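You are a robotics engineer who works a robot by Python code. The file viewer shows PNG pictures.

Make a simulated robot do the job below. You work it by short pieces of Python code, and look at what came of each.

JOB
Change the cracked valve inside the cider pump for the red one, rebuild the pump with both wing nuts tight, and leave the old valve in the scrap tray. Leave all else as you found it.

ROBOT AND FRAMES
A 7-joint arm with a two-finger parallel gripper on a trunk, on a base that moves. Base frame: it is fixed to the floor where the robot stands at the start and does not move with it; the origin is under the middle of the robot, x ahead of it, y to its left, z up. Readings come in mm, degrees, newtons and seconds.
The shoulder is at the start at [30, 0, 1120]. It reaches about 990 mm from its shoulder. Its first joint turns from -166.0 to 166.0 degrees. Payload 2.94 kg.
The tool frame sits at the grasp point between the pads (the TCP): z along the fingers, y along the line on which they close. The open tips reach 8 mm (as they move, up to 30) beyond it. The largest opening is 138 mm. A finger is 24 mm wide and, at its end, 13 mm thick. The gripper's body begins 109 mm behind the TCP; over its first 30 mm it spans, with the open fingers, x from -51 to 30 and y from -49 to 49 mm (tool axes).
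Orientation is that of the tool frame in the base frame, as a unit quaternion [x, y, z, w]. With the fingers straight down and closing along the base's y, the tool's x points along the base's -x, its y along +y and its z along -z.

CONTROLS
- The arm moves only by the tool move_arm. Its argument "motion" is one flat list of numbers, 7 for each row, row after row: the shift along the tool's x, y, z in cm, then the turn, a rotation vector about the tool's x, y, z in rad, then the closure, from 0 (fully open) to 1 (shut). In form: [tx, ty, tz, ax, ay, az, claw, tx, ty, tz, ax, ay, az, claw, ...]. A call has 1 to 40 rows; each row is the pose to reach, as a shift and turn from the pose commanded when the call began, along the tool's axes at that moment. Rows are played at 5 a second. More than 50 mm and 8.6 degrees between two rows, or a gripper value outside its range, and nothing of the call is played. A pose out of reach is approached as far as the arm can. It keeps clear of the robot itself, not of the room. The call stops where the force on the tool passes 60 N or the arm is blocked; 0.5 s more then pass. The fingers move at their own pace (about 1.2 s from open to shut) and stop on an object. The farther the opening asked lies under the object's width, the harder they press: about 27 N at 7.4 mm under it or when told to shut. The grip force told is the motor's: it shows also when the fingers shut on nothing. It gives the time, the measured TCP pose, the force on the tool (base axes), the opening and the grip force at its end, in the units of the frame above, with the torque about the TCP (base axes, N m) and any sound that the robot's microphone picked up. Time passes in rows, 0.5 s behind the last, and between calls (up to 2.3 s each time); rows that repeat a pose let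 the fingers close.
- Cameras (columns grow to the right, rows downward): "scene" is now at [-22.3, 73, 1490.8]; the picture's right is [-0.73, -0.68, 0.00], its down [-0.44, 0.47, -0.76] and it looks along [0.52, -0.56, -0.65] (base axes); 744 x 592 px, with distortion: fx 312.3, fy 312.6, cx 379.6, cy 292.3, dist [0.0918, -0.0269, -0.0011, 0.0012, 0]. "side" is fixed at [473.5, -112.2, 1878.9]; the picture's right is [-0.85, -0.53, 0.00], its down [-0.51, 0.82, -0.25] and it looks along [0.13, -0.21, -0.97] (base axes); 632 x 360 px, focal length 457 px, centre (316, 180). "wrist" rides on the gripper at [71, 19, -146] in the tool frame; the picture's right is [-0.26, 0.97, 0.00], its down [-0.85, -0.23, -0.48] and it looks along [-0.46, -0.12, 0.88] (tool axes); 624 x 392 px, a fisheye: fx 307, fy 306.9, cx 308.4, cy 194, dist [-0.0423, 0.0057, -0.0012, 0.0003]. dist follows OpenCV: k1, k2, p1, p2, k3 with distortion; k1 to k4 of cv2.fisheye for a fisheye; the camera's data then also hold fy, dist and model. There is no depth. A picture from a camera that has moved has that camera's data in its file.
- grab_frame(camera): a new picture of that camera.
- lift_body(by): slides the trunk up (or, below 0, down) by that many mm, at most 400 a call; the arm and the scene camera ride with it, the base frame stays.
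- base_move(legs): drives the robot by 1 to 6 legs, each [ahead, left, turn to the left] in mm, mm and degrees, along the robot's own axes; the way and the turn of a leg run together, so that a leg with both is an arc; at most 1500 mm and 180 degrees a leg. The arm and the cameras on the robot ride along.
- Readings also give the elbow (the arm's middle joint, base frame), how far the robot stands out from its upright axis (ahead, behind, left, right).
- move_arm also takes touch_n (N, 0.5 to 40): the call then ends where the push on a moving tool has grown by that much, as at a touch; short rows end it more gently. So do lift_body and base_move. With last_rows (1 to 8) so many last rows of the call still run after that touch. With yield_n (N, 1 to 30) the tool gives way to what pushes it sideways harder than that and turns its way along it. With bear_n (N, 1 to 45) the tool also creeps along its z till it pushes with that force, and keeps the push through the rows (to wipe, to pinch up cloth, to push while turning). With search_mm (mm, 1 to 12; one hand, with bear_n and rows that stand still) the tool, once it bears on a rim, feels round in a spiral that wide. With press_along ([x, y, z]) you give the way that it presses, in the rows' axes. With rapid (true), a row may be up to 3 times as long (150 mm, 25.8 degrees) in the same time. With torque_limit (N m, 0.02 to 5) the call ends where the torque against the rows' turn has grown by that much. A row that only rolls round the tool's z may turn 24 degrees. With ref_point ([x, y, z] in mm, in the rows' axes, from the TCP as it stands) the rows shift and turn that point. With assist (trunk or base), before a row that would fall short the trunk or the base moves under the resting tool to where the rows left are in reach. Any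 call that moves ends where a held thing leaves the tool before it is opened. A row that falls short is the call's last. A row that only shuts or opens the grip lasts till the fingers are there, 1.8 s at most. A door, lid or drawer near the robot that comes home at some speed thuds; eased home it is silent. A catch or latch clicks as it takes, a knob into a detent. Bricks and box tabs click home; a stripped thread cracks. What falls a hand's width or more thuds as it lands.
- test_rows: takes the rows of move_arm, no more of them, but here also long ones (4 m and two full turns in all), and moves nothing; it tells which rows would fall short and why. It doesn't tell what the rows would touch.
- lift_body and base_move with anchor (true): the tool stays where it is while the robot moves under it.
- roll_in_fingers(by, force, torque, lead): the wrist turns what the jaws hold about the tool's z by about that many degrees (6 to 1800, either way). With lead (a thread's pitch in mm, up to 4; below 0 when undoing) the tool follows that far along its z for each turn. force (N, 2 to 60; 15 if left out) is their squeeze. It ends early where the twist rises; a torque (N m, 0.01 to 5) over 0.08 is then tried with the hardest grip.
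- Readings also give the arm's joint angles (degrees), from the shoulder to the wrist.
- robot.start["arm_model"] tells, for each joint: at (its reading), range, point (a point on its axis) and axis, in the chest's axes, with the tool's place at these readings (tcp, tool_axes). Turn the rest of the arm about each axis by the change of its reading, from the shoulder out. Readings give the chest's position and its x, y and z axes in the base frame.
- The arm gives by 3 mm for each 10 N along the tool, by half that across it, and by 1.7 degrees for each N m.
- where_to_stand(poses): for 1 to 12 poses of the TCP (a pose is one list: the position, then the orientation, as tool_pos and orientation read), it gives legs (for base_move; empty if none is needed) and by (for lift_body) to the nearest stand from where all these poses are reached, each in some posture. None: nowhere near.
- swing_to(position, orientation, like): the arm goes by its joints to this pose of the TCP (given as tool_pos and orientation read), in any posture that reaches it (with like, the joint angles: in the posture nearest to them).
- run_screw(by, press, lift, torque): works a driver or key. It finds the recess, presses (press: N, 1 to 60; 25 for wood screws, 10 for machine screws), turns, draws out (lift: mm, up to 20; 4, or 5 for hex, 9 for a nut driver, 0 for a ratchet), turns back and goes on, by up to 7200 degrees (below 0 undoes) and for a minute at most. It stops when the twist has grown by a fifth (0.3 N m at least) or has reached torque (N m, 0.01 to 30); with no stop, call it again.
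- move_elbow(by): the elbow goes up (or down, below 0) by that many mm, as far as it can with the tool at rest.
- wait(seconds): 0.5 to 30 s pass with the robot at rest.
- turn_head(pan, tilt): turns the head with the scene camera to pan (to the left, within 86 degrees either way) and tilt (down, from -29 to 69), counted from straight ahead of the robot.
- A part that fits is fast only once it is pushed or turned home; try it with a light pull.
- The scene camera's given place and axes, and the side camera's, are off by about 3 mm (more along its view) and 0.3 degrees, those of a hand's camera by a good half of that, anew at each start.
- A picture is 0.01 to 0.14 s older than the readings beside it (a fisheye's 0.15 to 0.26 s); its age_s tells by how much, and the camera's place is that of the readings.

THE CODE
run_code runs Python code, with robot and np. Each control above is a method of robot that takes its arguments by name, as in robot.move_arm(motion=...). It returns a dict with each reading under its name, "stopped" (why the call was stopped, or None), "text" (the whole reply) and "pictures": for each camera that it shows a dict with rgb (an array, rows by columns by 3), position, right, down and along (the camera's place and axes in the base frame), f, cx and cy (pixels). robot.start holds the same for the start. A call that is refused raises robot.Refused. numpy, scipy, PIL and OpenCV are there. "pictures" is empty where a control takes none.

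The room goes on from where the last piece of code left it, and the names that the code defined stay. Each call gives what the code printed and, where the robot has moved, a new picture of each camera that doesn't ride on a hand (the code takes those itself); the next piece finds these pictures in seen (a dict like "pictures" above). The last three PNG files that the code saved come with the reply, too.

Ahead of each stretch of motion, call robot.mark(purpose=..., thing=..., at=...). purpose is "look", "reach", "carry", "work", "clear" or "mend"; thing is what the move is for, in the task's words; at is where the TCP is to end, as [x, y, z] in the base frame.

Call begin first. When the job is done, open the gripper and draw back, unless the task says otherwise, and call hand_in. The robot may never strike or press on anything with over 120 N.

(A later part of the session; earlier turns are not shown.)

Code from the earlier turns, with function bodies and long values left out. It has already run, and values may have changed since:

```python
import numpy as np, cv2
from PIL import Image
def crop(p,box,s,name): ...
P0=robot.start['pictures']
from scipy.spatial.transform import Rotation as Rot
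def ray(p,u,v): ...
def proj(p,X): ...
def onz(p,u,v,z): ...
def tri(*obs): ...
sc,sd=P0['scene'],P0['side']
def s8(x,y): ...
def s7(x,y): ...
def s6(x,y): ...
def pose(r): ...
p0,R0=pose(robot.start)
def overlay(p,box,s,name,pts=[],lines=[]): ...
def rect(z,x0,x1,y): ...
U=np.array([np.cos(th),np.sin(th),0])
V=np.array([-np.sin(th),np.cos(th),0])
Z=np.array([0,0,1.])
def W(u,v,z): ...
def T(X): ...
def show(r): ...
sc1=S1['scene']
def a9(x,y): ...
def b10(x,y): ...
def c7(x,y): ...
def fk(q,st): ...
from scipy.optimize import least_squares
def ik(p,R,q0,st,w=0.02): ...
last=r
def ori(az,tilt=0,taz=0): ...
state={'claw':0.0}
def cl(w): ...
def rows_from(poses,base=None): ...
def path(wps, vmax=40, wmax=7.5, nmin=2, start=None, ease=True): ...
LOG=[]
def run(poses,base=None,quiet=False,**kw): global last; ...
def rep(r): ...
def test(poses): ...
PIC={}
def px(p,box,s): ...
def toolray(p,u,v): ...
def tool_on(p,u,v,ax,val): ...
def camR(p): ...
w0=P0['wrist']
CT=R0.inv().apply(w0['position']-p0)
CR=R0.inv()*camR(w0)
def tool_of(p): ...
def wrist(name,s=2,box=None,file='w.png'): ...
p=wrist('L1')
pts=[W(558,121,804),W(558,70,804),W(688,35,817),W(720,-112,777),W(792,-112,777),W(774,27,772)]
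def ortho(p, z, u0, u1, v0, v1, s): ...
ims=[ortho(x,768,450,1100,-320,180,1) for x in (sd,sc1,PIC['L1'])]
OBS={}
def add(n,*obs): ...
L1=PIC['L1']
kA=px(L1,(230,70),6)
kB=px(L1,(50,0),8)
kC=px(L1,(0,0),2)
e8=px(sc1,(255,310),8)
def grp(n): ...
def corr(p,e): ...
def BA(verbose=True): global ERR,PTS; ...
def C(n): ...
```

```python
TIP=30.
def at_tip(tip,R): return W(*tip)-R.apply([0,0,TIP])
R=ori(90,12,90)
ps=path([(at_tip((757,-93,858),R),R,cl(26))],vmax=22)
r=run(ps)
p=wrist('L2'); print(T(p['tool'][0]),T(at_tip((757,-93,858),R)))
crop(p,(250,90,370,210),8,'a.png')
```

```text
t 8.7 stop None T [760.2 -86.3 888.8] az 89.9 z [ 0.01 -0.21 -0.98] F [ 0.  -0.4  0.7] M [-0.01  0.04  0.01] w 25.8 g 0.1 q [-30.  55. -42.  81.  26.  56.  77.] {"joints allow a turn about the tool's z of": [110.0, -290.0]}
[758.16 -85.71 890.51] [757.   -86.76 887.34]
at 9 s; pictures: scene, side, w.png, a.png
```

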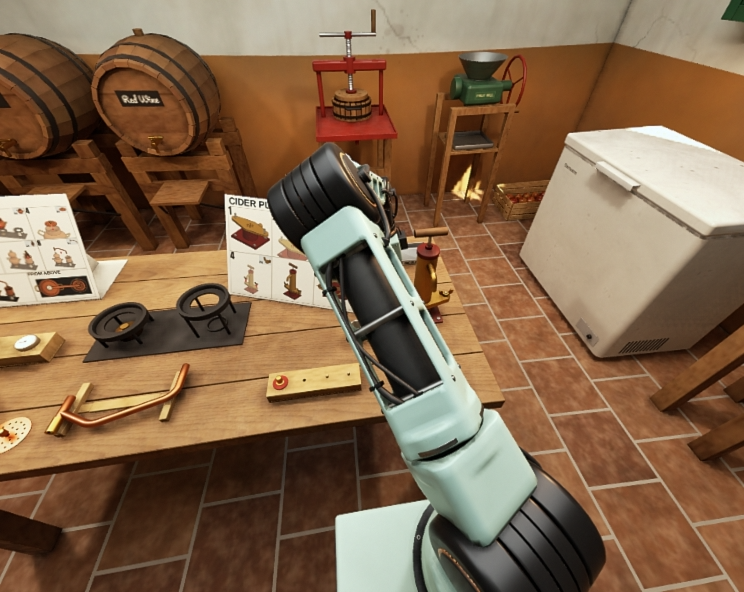

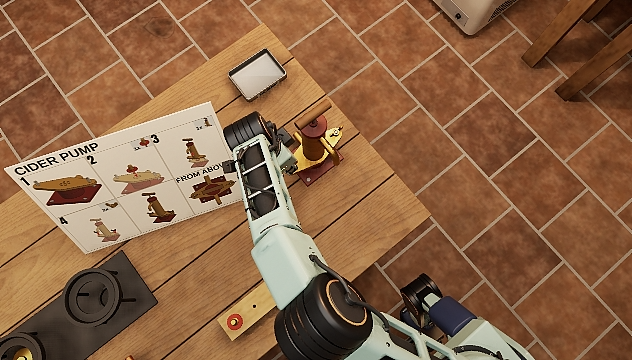

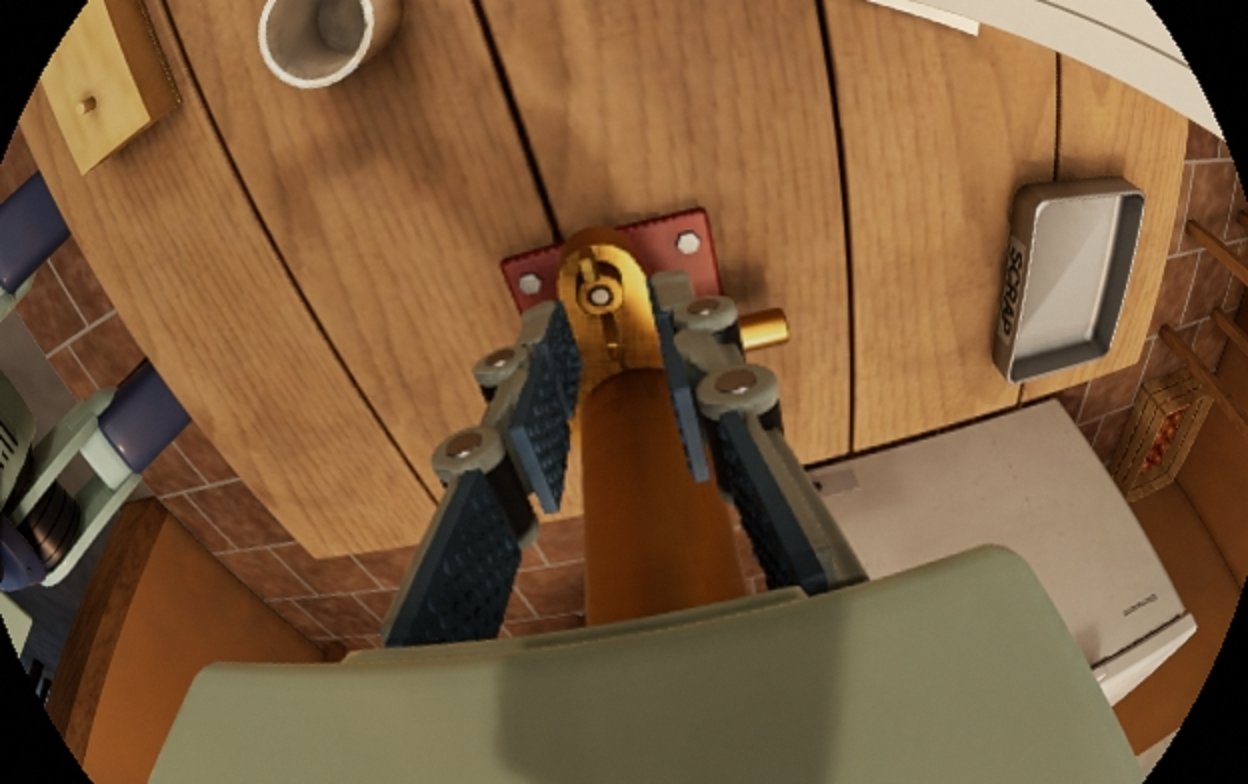

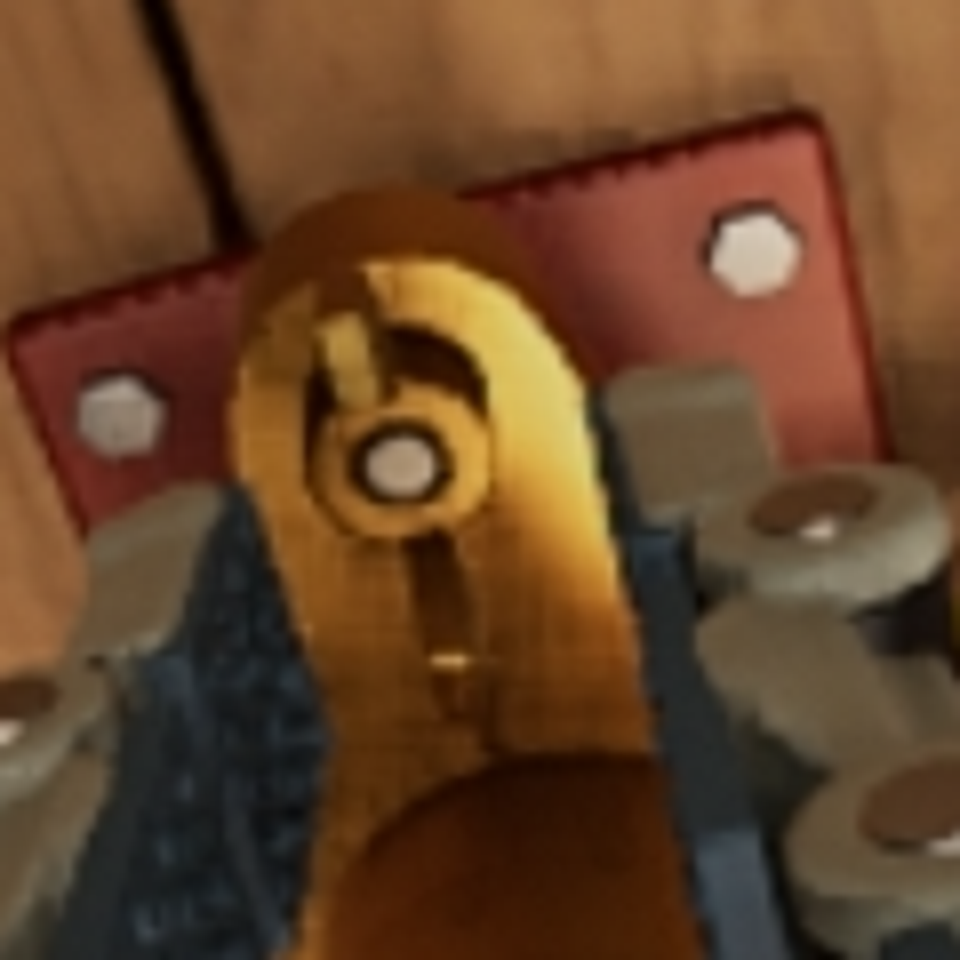

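```python
def compose(a,b): return a[0]+a[1].apply(b[0]),a[1]*b[1]
def inv(a): return -a[1].inv().apply(a[0]),a[1].inv()
cmd1=(W(745,-62,935),ori(90,9,90)); m1=pose(LOG[0]); m2=pose(LOG[1])
cmd2=compose(cmd1,compose(inv(m1),(at_tip((757,-93,858),R),R)))
def dd(a,b): return T(a[0]-b[0]),np.degrees(T((a[1]*b[1].inv()).as_rotvec()))
print('m1-cmd1',dd(m1,cmd1),'m2-cmd2',dd(m2,cmd2))
print('cam-m2',dd(PIC['L2']['tool'],m2),'cam1-m1',dd(PIC['L1']['tool'],m1))
p=wrist('L3',file=None); print('later',dd(p['tool'],PIC['L2']['tool']),p['age_s'])
print(fk(LOG[1]['joint angles'],LOG[1])[0]-m2[0],fk(LOG[0]['joint angles'],LOG[0])[0]-m1[0])
crop(p,(250,90,370,210),8,'a.png'); crop(p,(10,0,130,100),8,'b.png')
print(LOG[1]['text'])
```

```text
m1-cmd1 (array([-3.34,  0.05, -0.7 ]), array([0.22, 0.32, 0.  ])) m2-cmd2 (array([-0.36,  0.72,  0.57]), array([ 0.34,  0.02, -0.06]))
cam-m2 (array([-2.08,  0.57,  1.71]), array([-0.12,  0.09,  0.03])) cam1-m1 (array([-0.78, -0.17,  0.61]), array([-0.13,  0.  , -0.1 ]))
later (array([0., 0., 0.]), array([0., 0., 0.])) 0.211
[0.19 0.55 0.67] [ 1.37 -0.4   1.21]
time_s: 8.7
tool_pos: [689.0, -332.7, 888.8]
orientation: [0.812, 0.575, -0.083, 0.062]
contact_force: [-0.1, -0.4, 0.7]
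torque: [0.0, 0.04, 0.01]
gripper_width: 25.8
grasp_force: 0.1
joint angles: [-29.9, 54.7, -42.3, 80.8, 26.1, 56.0, 76.9]
elbow: [447.7, -95.5, 1308.3]
joints allow a turn about the tool's z of: [110.0, -290.0]
trunk travel left (down, up): [-340.0, 113.0]
robot x, y, heading: [111.8, -116.4, -19.2]
stands out: [661.0, 283.0, 283.0, 283.0]
chest position: [113.4, -118.8, 1121.6]
chest axes: [[0.9443, -0.3292, 0.0], [0.3292, 0.9443, 0.0], [0.0, 0.0, 1.0]]
head pan, tilt: [-8.0, 44.9]
at 9 s; pictures: a.png, b.png
```

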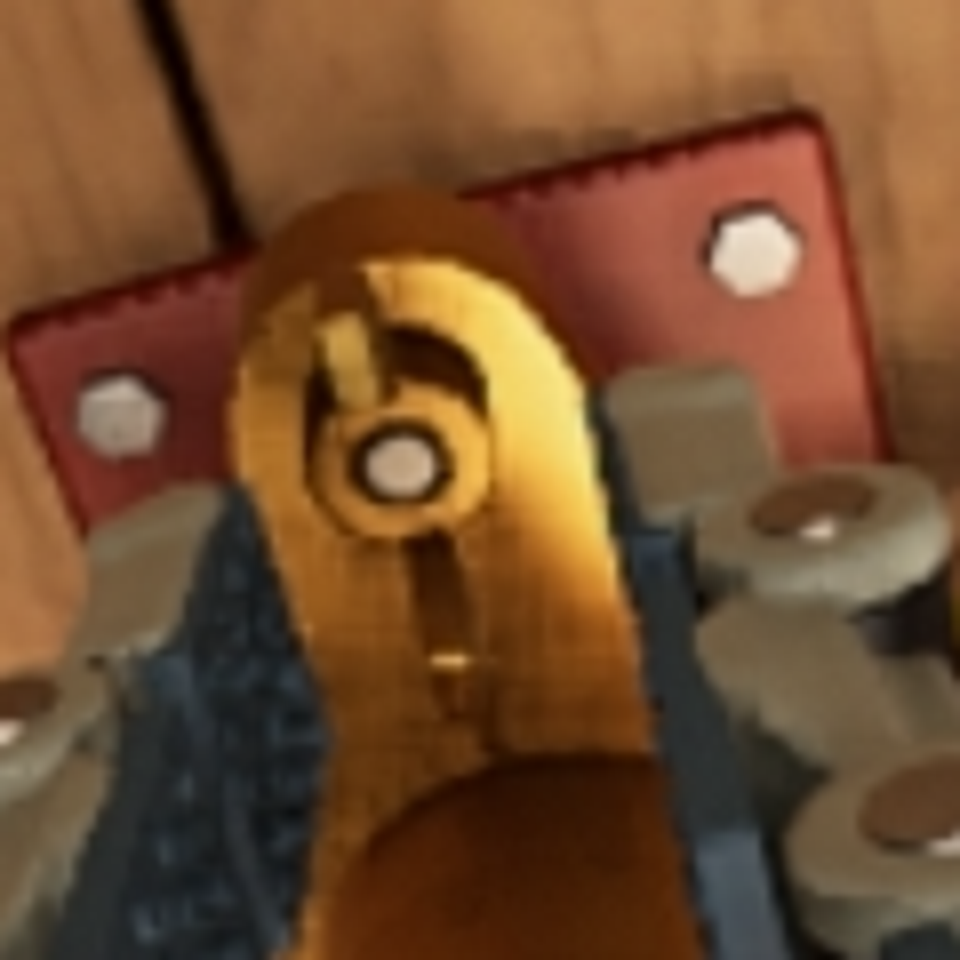

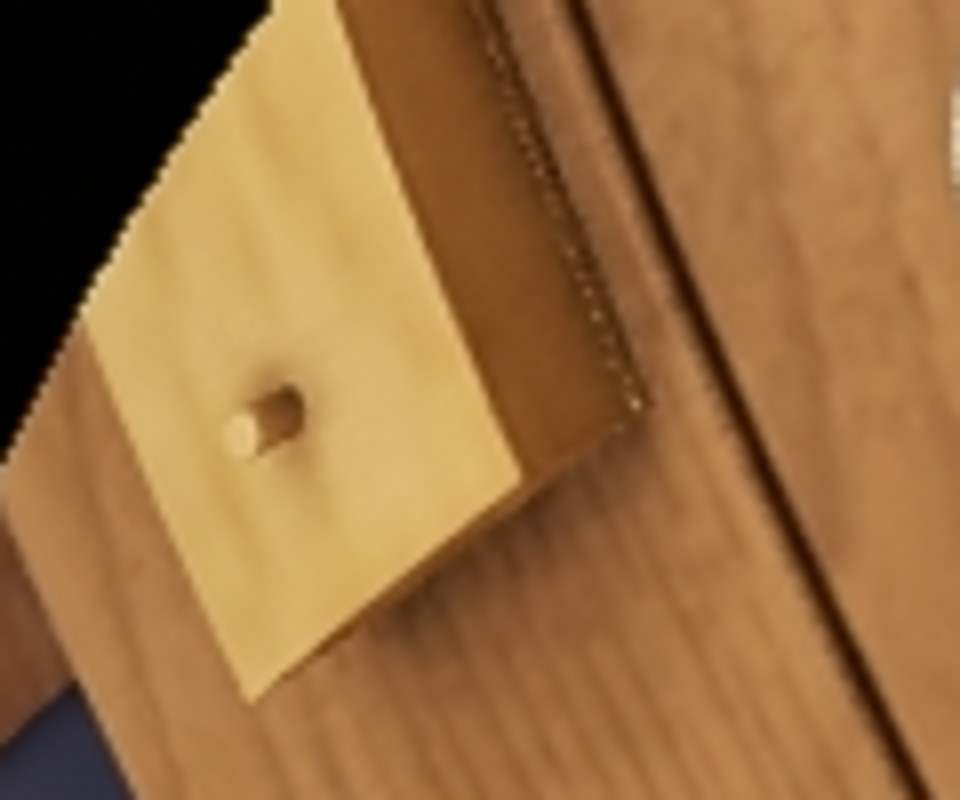

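```python
L2=PIC['L2']; k=px(L2,(250,90),8); kb=px(L2,(10,0),8); kc=px(L2,(0,0),2)
add('bolt1',k(121,415));add('bolt2',k(753,250));add('pc1',k(6,328));add('pc3',k(820,112));add('nutL',k(401,466))
add('c1',kb(521,484));add('c2',kb(250,705));add('peg2',kb(242,435));add('cup',kc(316,33));add('tcorner',kc(315,558))
for n in ['tray_fl','tray_bl','tray_fr','tray_br']: OBS.pop(n)
def BA(verbose=True):
    global ERR,PTS,EP
    names=[n for n in OBS if len(OBS[n])>1];G=['side','scene','wrist']
    X0=np.array([tri(*[(PIC[c],*uv) for c,uv in OBS[n].items()])[0] for n in names])
    sig={'side':[3,3,5,.3,.3,.3],'scene':[3,3,5,.3,.3,.3],'wrist':[1.7,1.7,2.5,.17,.17,.17]}
    cams=sorted({c for n in names for c in OBS[n]}); nc=len(cams); o=18+6*nc
    idxs={c:[i for i,n in enumerate(names) if c in OBS[n]] for c in cams}
    uvs={c:np.array([OBS[names[i]][c] for i in idxs[c]]) for c in cams}
    def f(x):
        E={g:x[6*i:6*i+6] for i,g in enumerate(G)};X=x[o:].reshape(-1,3);out=[E[g]/sig[g] for g in G]
        out.append((x[18:o].reshape(-1,6)/[.8,.8,.8,.12,.12,.12]).ravel())
        for j,c in enumerate(cams):
            out.append(((proj(corr(PIC[c],E[grp(c)]+x[18+6*j:24+6*j]),X[idxs[c]])-uvs[c])/0.4).ravel())
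        return np.concatenate(out)
    s=least_squares(f,np.r_[np.zeros(o),X0.ravel()],loss='soft_l1')
    ERR={g:s.x[6*i:6*i+6] for i,g in enumerate(G)};EP={c:s.x[18+6*j:24+6*j] for j,c in enumerate(cams)};PTS={n:T(s.x[o+3*i:o+3+3*i]) for i,n in enumerate(names)}
    if verbose:
        print(ERR,'rms px',np.sqrt(np.mean(s.fun[o:]**2))*.4); print(EP)
        for n in names: print(n,PTS[n].round(1),{c:round(float(np.linalg.norm(proj(C(c),W(*PTS[n]))[0]-uv)),1) for c,uv in OBS[n].items()})
def C(n): return corr(PIC[n],ERR[grp(n)]+EP.get(n,0))
BA()
zN=PTS['nutL'][2]; c=C('L2'); k=px(c,(250,90),8)
for n,q,dz in [('stud',(401,466),0),('hub l',(310,465),0),('hub r',(493,455),0),('hole l',(350,462),0),('hole r',(448,462),0),('wing out l',(318,322),13),('wing out r',(362,312),13),('wing in tip',(452,660),13),('wing in end',(465,710),9)]:
    print(n,T(onz(*k(*q),zN+dz)))
overlay(C('sc1'),(385,280,460,315),16,'a.png',[W(*PTS['nutL']),W(*PTS['nutR'])],[[W(757,-130,z),W(757,-60,z)] for z in (zN-10,zN+10)])
crop(sc1,(215+330/7,185+490/7,215+400/7,185+560/7),60,'b.png')
```

```text
{'side': array([ 0.75, -0.22, -0.5 , -0.09,  0.16,  0.15]), 'scene': array([ 1.26,  3.19,  5.78, -0.21,  0.25,  0.11]), 'wrist': array([ 0.12, -0.11, -3.94, -0.05,  0.02, -0.08])} rms px 0.2405626348311404
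{'L1': array([-0.67,  0.38, -0.54,  0.02, -0.03, -0.56]), 'L2': array([ 0.73, -0.42,  0.24, -0.05,  0.04,  0.11]), 'sc0': array([-0.04,  0.  , -0.03, -0.01, -0.01,  0.01]), 'sc1': array([ 0.12,  0.16,  0.13, -0.02,  0.04,  0.01]), 'sd': array([ 0.05, -0.02, -0.01, -0.01,  0.02,  0.02])}
c1 [585.2  37.2 789.3] {'sc0': 0.4, 'sd': 0.2, 'sc1': 0.4, 'L1': 0.2, 'L2': 0.2}
c2 [526.   37.4 789.5] {'sc0': 0.2, 'sd': 0.4, 'sc1': 0.1, 'L1': 0.1, 'L2': 0.2}
c3 [526.8 255.5 791.2] {'sc0': 0.1, 'sd': 0.0, 'sc1': 0.1}
c4 [585.2 255.8 790.8] {'sc0': 0.1, 'sd': 0.1, 'sc1': 0.1}
hole [556.5 171.6 790.2] {'sc0': 0.1, 'sd': 0.1, 'sc1': 0.1}
peg1 [555.7 116.2 799.8] {'sc0': 0.1, 'sd': 0.2, 'sc1': 0.4, 'L1': 0.2}
peg2 [555.6  65.  799.1] {'sc0': 0.1, 'sd': 0.5, 'sc1': 0.3, 'L1': 0.4, 'L2': 0.5}
knob [556.3 225.7 816.3] {'sc0': 0.2, 'sd': 0.0, 'sc1': 0.2}
disc [556.8 226.4 793.4] {'sc0': 0.2, 'sd': 0.2, 'sc1': 0.1}
cup [687.   30.1 808. ] {'sd': 0.1, 'sc1': 0.4, 'L1': 0.8, 'L2': 1.3}
bolt1 [ 716.8 -116.5  769.3] {'sc1': 0.2, 'sd': 0.2, 'L1': 0.1, 'L2': 0.0}
bolt2 [ 792.8 -116.6  769.5] {'sd': 0.4, 'L1': 0.2, 'L2': 0.1}
pc1 [ 706.  -104.4  763.6] {'sc1': 0.4, 'sd': 0.3, 'L1': 0.3, 'L2': 0.4}
pc2 [ 705.3 -221.7  766.1] {'sc1': 0.4, 'sd': 0.3}
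pc3 [ 804.9 -106.1  759. ] {'sd': 0.3, 'L1': 0.3, 'L2': 0.1}
nutL [754.9 -94.2 834.8] {'sc1': 0.7, 'sd': 0.2, 'L2': 0.1}
nutR [ 755.4 -234.8  830.3] {'sc1': 0.1, 'sd': 0.1}
cap [ 752.8 -163.4  997.6] {'sc1': 0.0, 'sd': 0.0}
hL [ 755.4 -124.6 1049.6] {'sc1': 0.1, 'sd': 0.1}
hR [ 754.4 -205.3 1048.3] {'sc1': 0.3, 'sd': 0.2}
card [774.   24.3 765.3] {'sc1': 1.0, 'sd': 0.3, 'L1': 0.0}
tcorner [ 456.  -298.6  758.8] {'sd': 0.5, 'sc1': 0.6, 'L1': 0.3, 'L2': 0.4}
stud [754.87 -94.25 834.79]
hub l [747.24 -91.78 834.79]
hub r [762.92 -95.51 834.79]
hole l [750.69 -92.52 834.79]
hole r [758.94 -95.06 834.79]
wing out l [753.92 -71.64 847.79]
wing out r [757.49 -71.8  847.79]
wing in tip [ 755.44 -106.75  847.79]
wing in end [ 754.57 -115.32  843.79]
at 9 s; pictures: a.png, b.png
```

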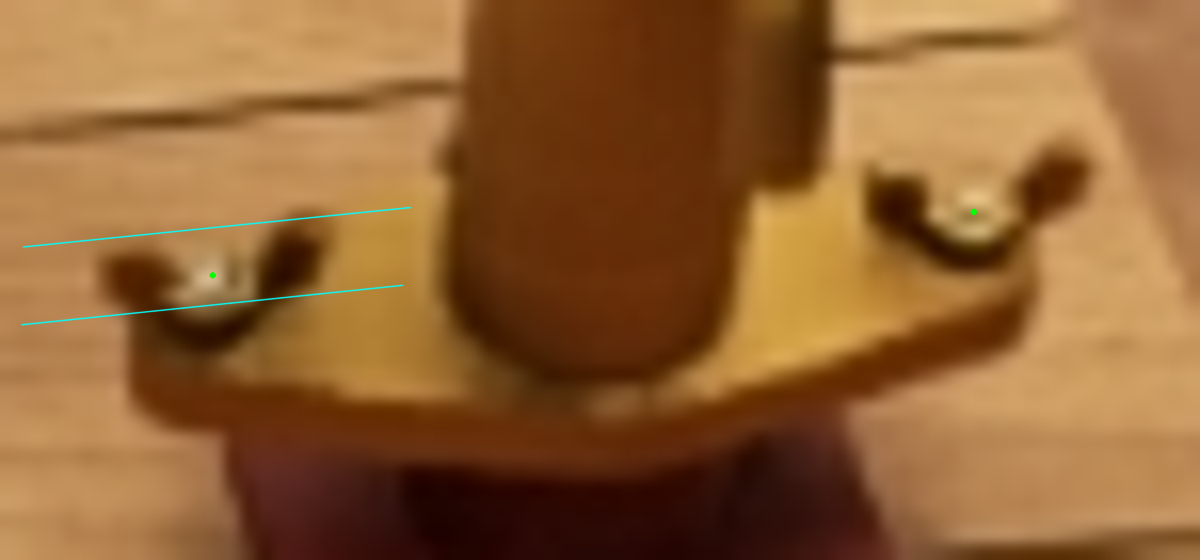

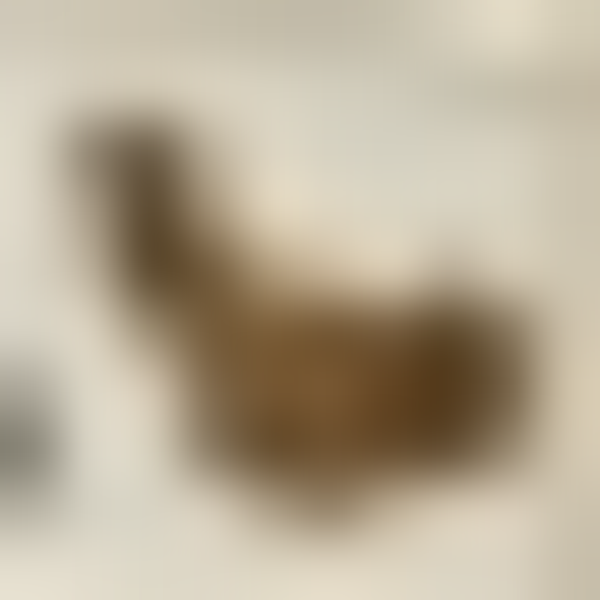

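```python
cts=[];crs=[]
for nm,m in [('wrist0',(p0,R0)),('L1',m1),('L2',m2)]:
    pp=w0 if nm=='wrist0' else PIC[nm]
    cts.append(m[1].inv().apply(pp['position']-m[0]));crs.append(m[1].inv()*camR(pp))
print(np.array(cts),[np.degrees((c*crs[0].inv()).as_rotvec()) for c in crs])
CTn=np.array([71,19,-146.]);CRn=Rot.concatenate(crs).mean()
def cam_at(tool,e=np.zeros(6),img=None):
    P,R=tool; M=(R*CRn).as_matrix(); q={k:v for k,v in w0.items()}; q['position']=P+R.apply(CTn); q['right'],q['down'],q['along']=M.T
    if img is not None: q['rgb']=img['rgb']
    q=corr(q,e); q['tool']=tool; return q
I=(np.zeros(3),Rot.identity())
c=cam_at(I,img=L2)
def padlines(w,hw=11,z=30): return [[[hw,s*w/2,z-70],[hw,s*w/2,z],[-hw,s*w/2,z],[-hw,s*w/2,z-70]] for s in(-1,1)]+[[[12,s*w/2,z],[12,s*(w/2+13),z]] for s in(-1,1)]
overlay(c,(240,120,370,260),8,'a.png',[],padlines(25.8))
im=np.clip((L2['rgb']/255.)**.55*255,0,255).astype(np.uint8); crop(im,(240,120,370,260),8,'b.png')
```

```text
[[  70.74   19.86 -144.7 ]
 [  70.77   19.26 -145.11]
 [  71.27   17.94 -146.32]] [array([0., 0., 0.]), array([ 0.02, -0.13,  0.1 ]), array([ 0.08, -0.12, -0.05])]
at 9 s; pictures: a.png, b.png
```

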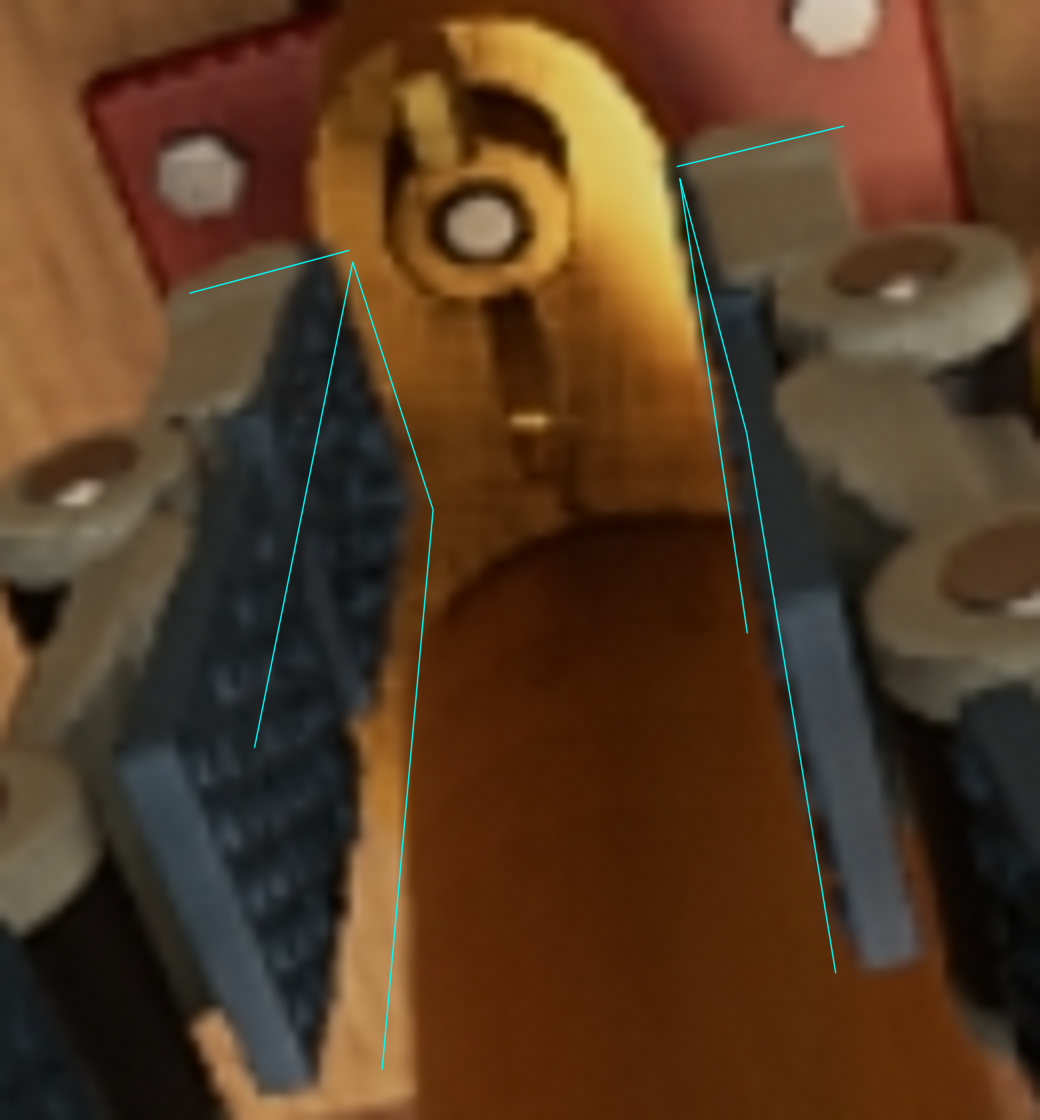

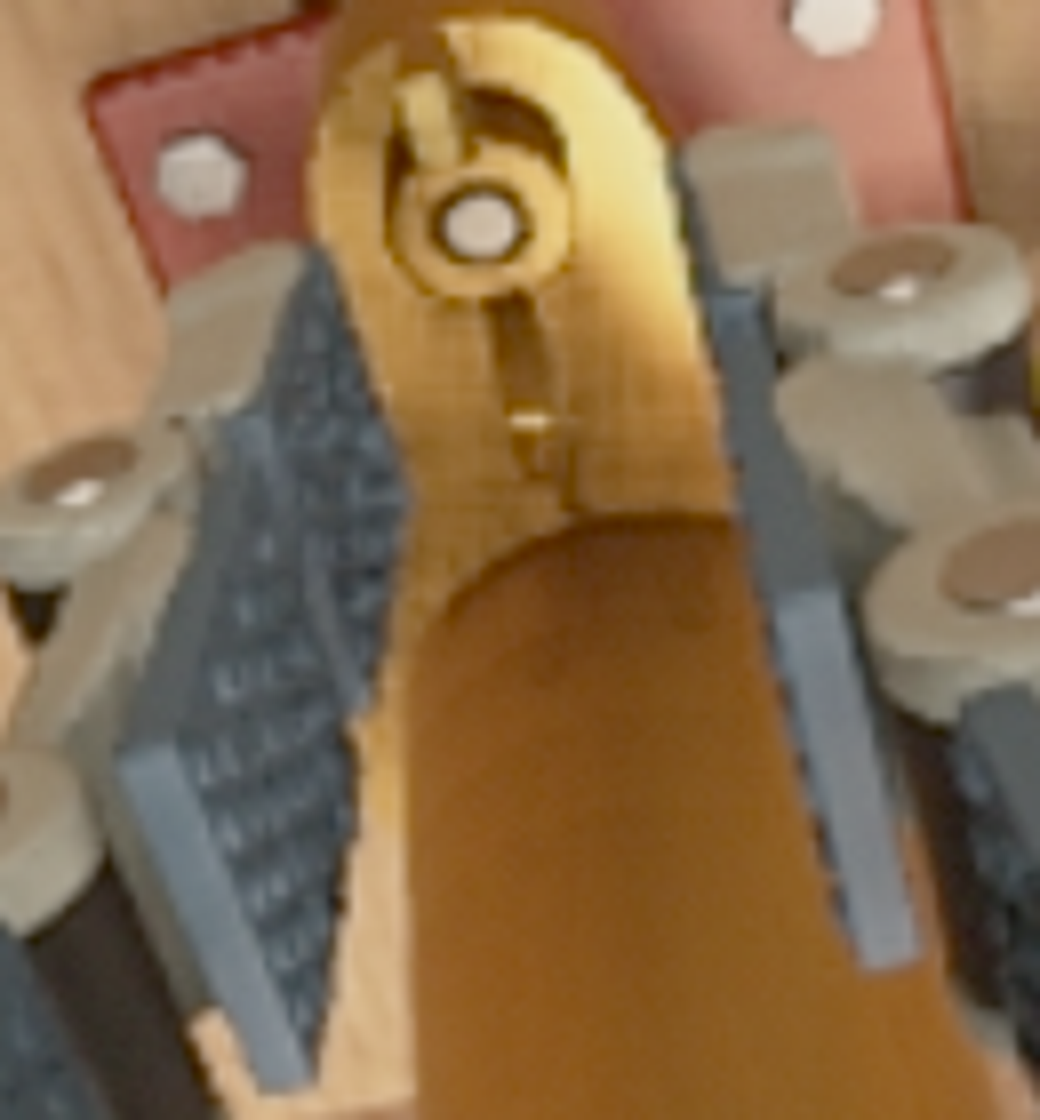

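```python
CTn=np.array([71.1,20.6,-148.6])
CMD=cmd2
def run(poses,quiet=False,**kw):
    global last,CMD
    r=robot.move_arm(motion=rows_from(poses,CMD),**kw); last=r; state['claw']=poses[-1][2]; LOG.append({k:v for k,v in r.items() if k!='pictures'})
    if r['stopped'] is None and not any(k in kw for k in('bear_n','yield_n')): CMD=(poses[-1][0],poses[-1][1])
    else: CMD=pose(r)
    LOG[-1]['cmd']=CMD
    if not quiet: rep(r)
    return r
def rep(r):
    p,R=pose(r); x=T(R.apply([1,0,0])); z=T(R.apply([0,0,1])); d=dd((p,R),CMD)
    print('t',r['time_s'],'stop',r['stopped'],'| tip',T(p+R.apply([0,0,TIP])).round(1),'az %.1f'%np.degrees(np.arctan2(x[1],x[0])),'z',z.round(3),'| meas-cmd',d[0].round(1),d[1].round(1),'| F',T(r['contact_force']).round(1),'M',T(r['torque']).round(2),'w',r['gripper_width'],'g',r['grasp_force'],'q7',r['joint angles'][6])
    for k,v in r.items():
        if k not in robot.start and k not in('pictures',"joints allow a turn about the tool's z of"): print('   ',k,v)
_path=path
def path(wps,start=None,**kw): return _path(wps,start=start if start is not None else (*CMD,state['claw']),**kw)
def test(poses): print(robot.test_rows(motion=rows_from(poses,CMD))['text'])
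c=cam_at(CMD,img=L2)
for z in (829,832,835): print(T(onz(*px(c,(250,90),8)(401,466),z)))
print(T(CMD[0]+CMD[1].apply([0,0,30])))
```

```text
[755.86 -99.83 829.  ]
[756.25 -98.03 832.  ]
[756.64 -96.23 835.  ]
[760.77 -93.35 858.91]
at 9 s; pictures: none, as the robot has not moved
```

```python
def TP(tip,az,tilt,taz,w):
    R=ori(az,tilt,taz); return (at_tip(tip,R),R,cl(w))
NL=np.array([756.2,-97.3])
ps=[TP((758.5,-95,854),90,12,90,24),TP((*NL,849),90,11.5,90,22),TP((*NL,844),90,10.5,90,22),TP((*NL,839),90,9.3,90,22),TP((*NL,835),90,8,90,22)]+[TP((*NL,z),90,8,90,22) for z in np.arange(833,816,-1.5)]
r=run(ps,touch_n=3)
p=wrist('L4'); crop(p,(250,120,370,240),8,'a.png')
```

```text
t 11.8 stop stopped in row 12: the force on the tool changed by as much as was asked; the commanded pose now lies on the row's line, as far along as the tool got | tip [753.8 -94.6 826.4] az 90.0 z [-0.   -0.14 -0.99] | meas-cmd [0. 0. 0.] [0. 0. 0.] | F [ 0.3  0.2 -0.3] M [ 0.06  0.   -0.01] w 22.0 g 0.1 q7 73.0
    stopped in row 12 the force on the tool changed by as much as was asked; the commanded pose now lies on the row's line, as far along as the tool got
at 12 s; pictures: scene, side, w.png, a.png
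```

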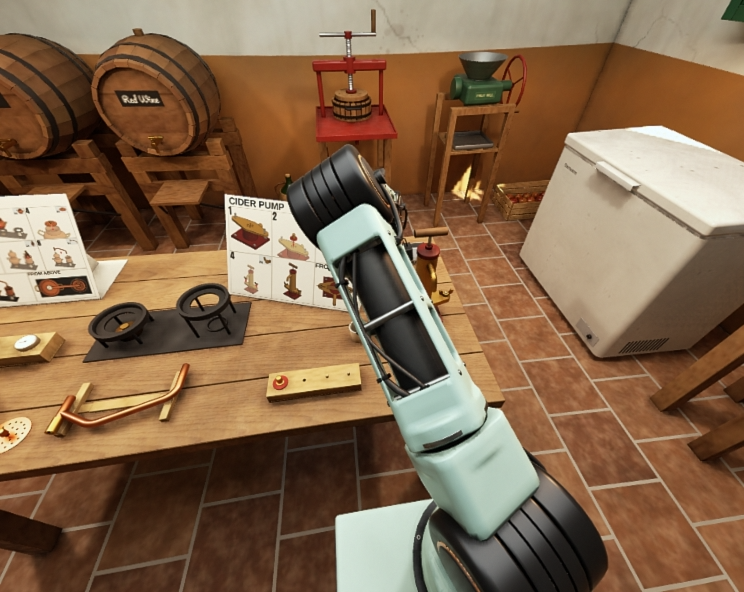

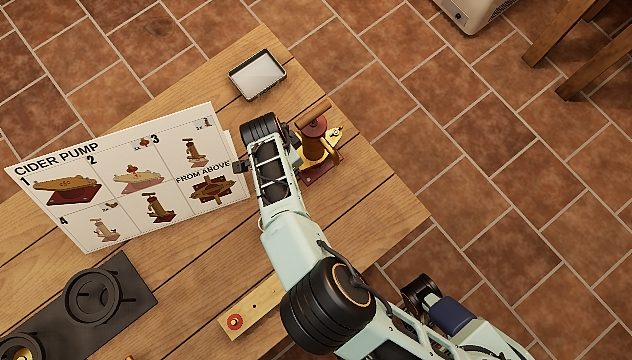

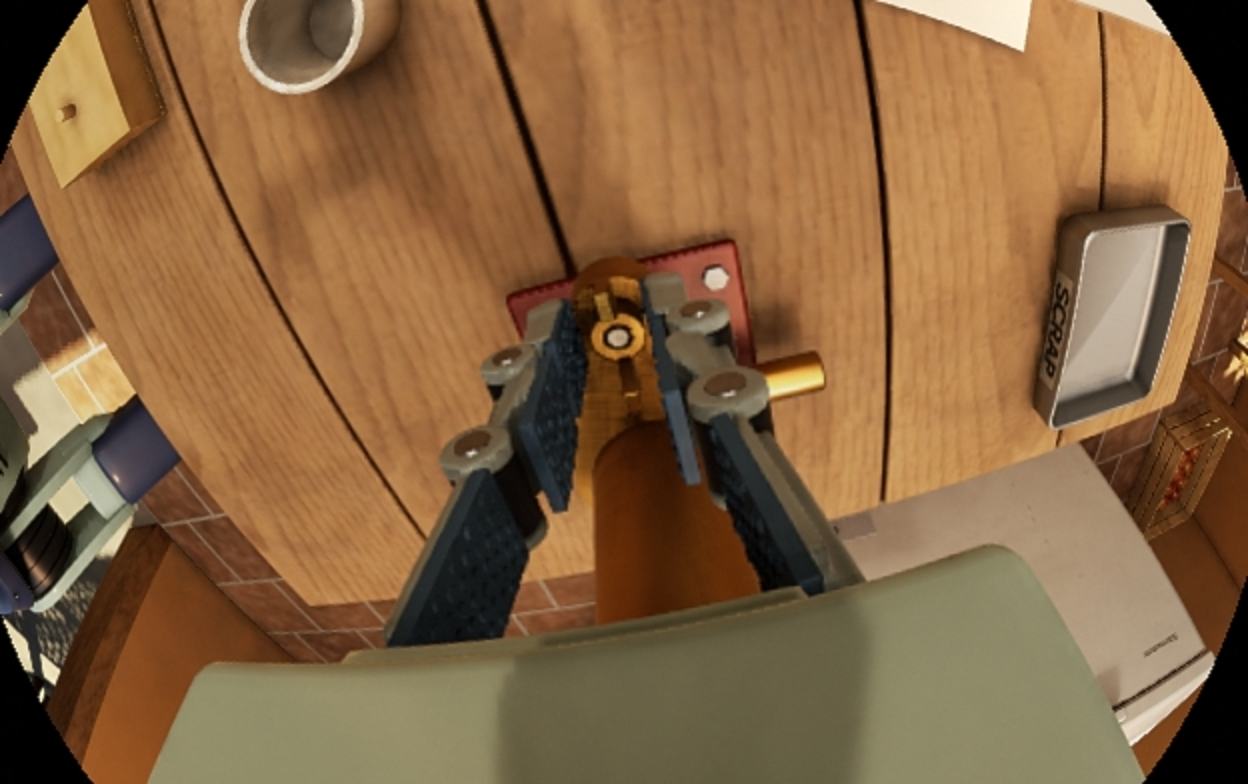

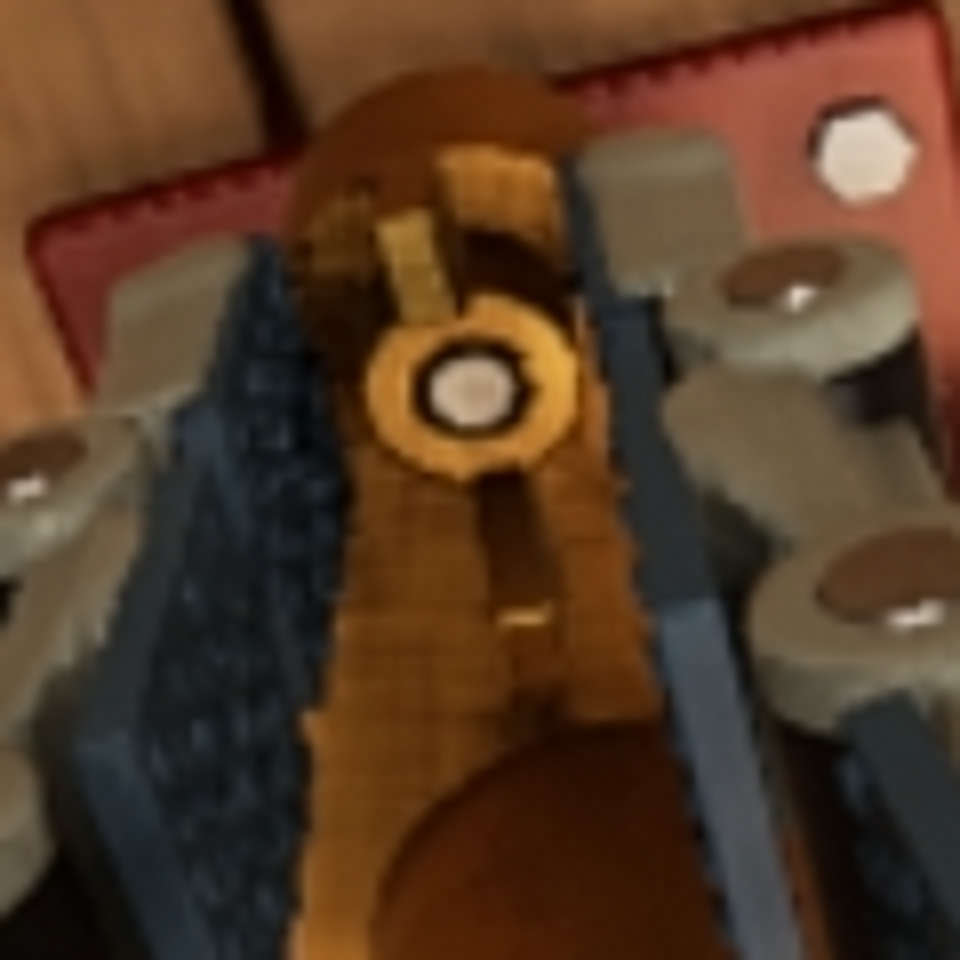

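```python
CMD=TP((*NL,825.6),90,8,90,22)[:2]
L4=PIC['L4']; L4['cmd']=CMD; L2['cmd']=cmd2
c4=cam_at(CMD,img=L4); c2=cam_at(cmd2,img=L2)
k4=px(c4,(250,120),8); k2=px(c2,(250,90),8)
print('cam-derived tip',T(L4['tool'][0]+L4['tool'][1].apply([0,0,30])))
for n,a,b in [('stud',(472,390),(401,466)),('wing out',(402,215),(340,317)),('wing in',(526,617),(452,660)),('bolt2',(864,152),(753,250)),('pc1',(26,228),(6,328))]:
    X,e=tri(k4(*a),k2(*b)); print(n,T(X),e)
for z in (831,833,835): print(T(onz(*k4(472,390),z)), np.linalg.norm(onz(*k4(365,395),z)-onz(*k4(582,380),z)),T(onz(*k4(402,215),z+11)),T(onz(*k4(526,617),z+11)))
def circ(c,r,n=24): return np.array([W(c[0]+r*np.cos(a),c[1]+r*np.sin(a),c[2]) for a in np.linspace(0,2*np.pi,n+1)])
X=T(onz(*k4(472,390),833))
overlay(c4,(250,120,370,240),8,'a.png',[],[circ(X,8),circ(X-[0,0,9],8),circ(X-[0,0,9],16)]+[CMD[0]+CMD[1].apply(l) for l in padlines(24)])
```

```text
cam-derived tip [753.8  -95.74 827.39]
stud [771.8  -26.39 951.7 ] [0.2, 0.2]
wing out [757.25 -76.52 842.9 ] [0.5, 0.5]
wing in [760.55 -92.31 870.3 ] [0.3, 0.3]
bolt2 [ 792.62 -100.69  804.1 ] [0.2, 0.2]
pc1 [ 702.78 -115.83  743.2 ] [0.3, 0.3]
[757.13 -98.82 831.  ] 16.75797778374617 [757.5  -77.21 842.  ] [ 757.2  -113.04  842.  ]
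[757.38 -97.62 833.  ] 16.550534282863865 [757.76 -76.21 844.  ] [ 757.46 -111.57  844.  ]
[757.62 -96.43 835.  ] 16.343090781981687 [758.02 -75.21 846.  ] [ 757.72 -110.09  846.  ]
at 12 s; pictures: a.png
```

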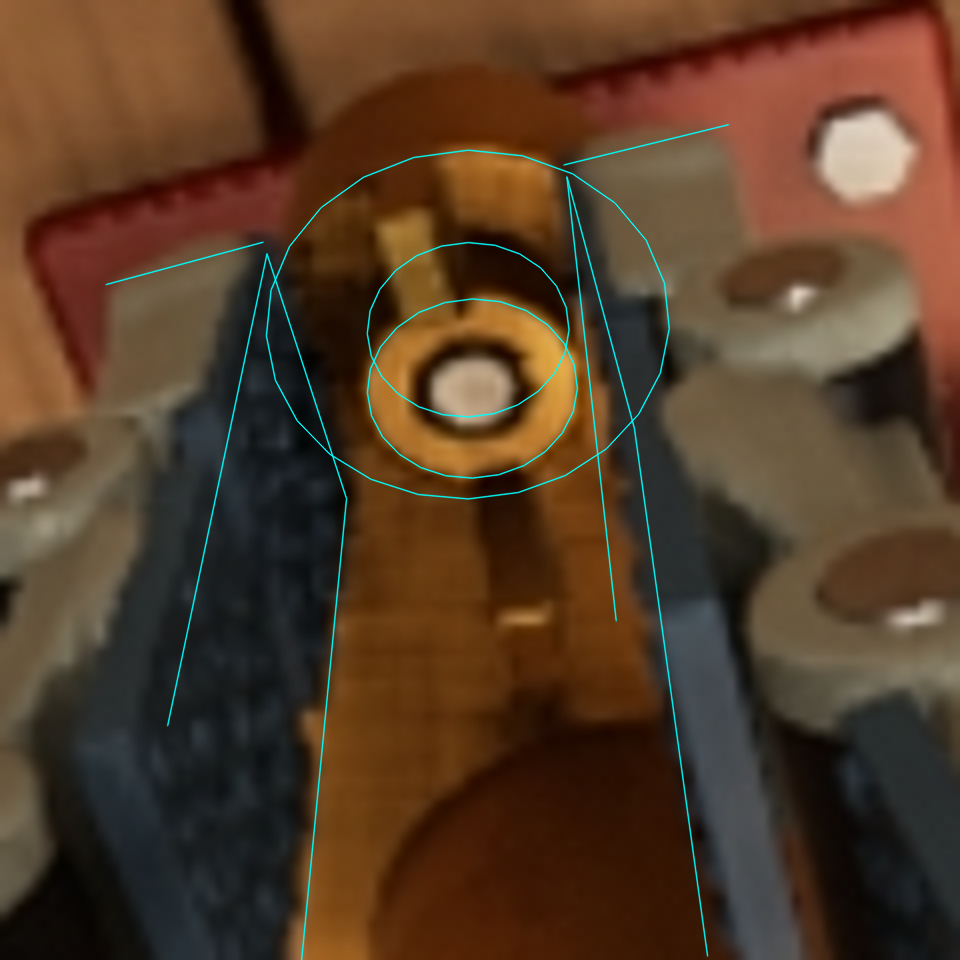

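```python
NL=np.array([757.4,-97.5])
robot.mark(purpose='work',thing='left wing nut',at=at_tip((*NL,828),ori(90,8,90)).tolist())
r=run([TP((*NL,828),90,8,90,22),TP((*NL,828),90,8,90,0),TP((*NL,828),90,8,90,0)])
r=run([TP((*NL,828),a,8,90,0) for a in np.arange(98,140,8)],torque_limit=0.9)
print(r['text'])
p=wrist('L5'); crop(p,(250,120,370,240),8,'a.png')
```

```text
t 13.1 stop None | tip [755.2 -95.2 827.8] az 90.0 z [-0.   -0.14 -0.99] | meas-cmd [-2.1  2.3 -0.2] [ 0.1  0.2 -0.1] | F [-2.6  1.7  0.1] M [ 0.03 -0.04 -0.02] w 17.2 g 27.1 q7 73.0
    mean force [0.22, 0.54, -0.04]
t 15.1 stop None | tip [754.5 -95.3 829.1] az 138.4 z [ 0.   -0.13 -0.99] | meas-cmd [-3.   2.   1.1] [ 0.4 -0.2  0.1] | F [-1.6 -0.2  0.4] M [ 0.1  -0.2   0.05] w 15.8 g 27.3 q7 32.1
time_s: 15.1
tool_pos: [681.8, -335.5, 858.8]
orientation: [0.508, 0.859, -0.065, 0.015]
contact_force: [-1.6, 0.4, 0.4]
torque: [0.03, -0.22, 0.05]
gripper_width: 15.8
grasp_force: 27.3
joint angles: [-19.1, 52.0, -27.2, 82.4, 17.6, 50.3, 32.1]
elbow: [442.6, -145.7, 1318.2]
joints allow a turn about the tool's z of: [160.0, -250.0]
trunk travel left (down, up): [-341.0, 113.0]
robot x, y, heading: [111.8, -116.4, -19.2]
stands out: [664.0, 283.0, 283.0, 283.0]
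chest position: [113.5, -118.8, 1121.6]
chest axes: [[0.9443, -0.3292, -0.0002], [0.3292, 0.9443, 0.0], [0.0001, -0.0001, 1.0]]
head pan, tilt: [-8.0, 44.9]
at 15 s; pictures: scene, side, w.png, a.png
```

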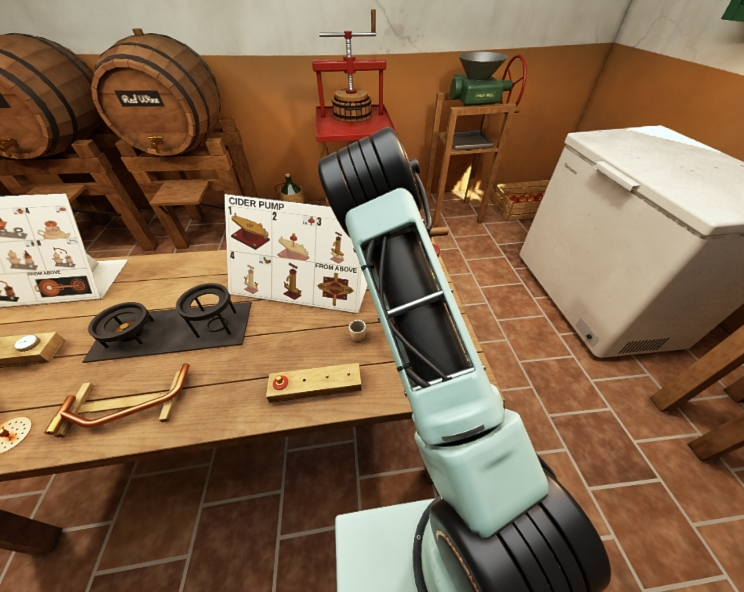

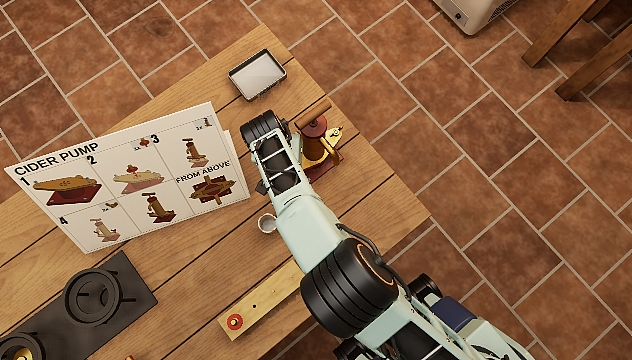

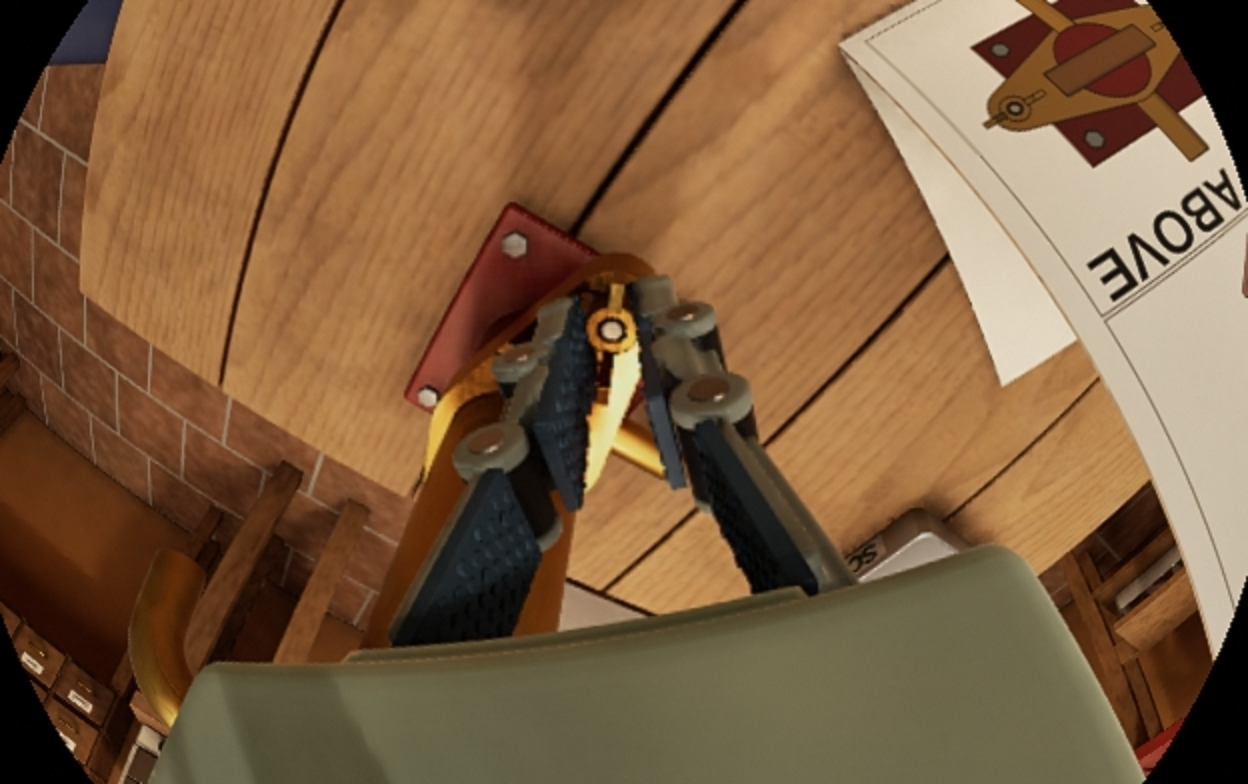

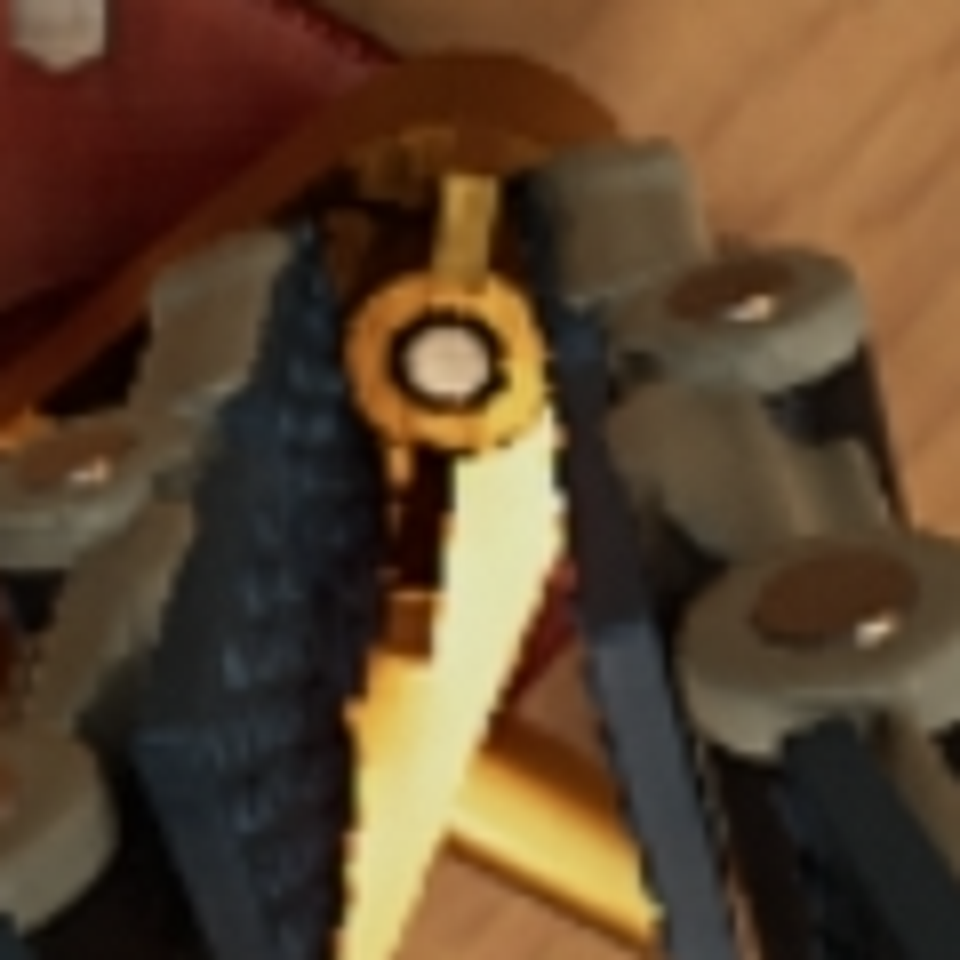

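```python
ps=[TP((*NL,828+1.5*(i+1)/3),a,8,90,0) for i,a in enumerate([159,180,200])]
r=run(ps+[ps[-1]]*2)
p=wrist('L6'); p['cmd']=CMD; crop(p,(250,120,370,240),8,'a.png')
```

```text
t 16.2 stop None | tip [755.6 -95.1 828.9] az -160.0 z [-0.   -0.13 -0.99] | meas-cmd [-1.7  2.3 -0.6] [0.3 0.2 0.2] | F [-0.5  0.6 -4.6] M [ 0.24  0.05 -0.01] w 16.2 g 26.8 q7 -19.8
    mean force [-0.3, 0.81, -4.65]
at 16 s; pictures: scene, side, w.png, a.png
```

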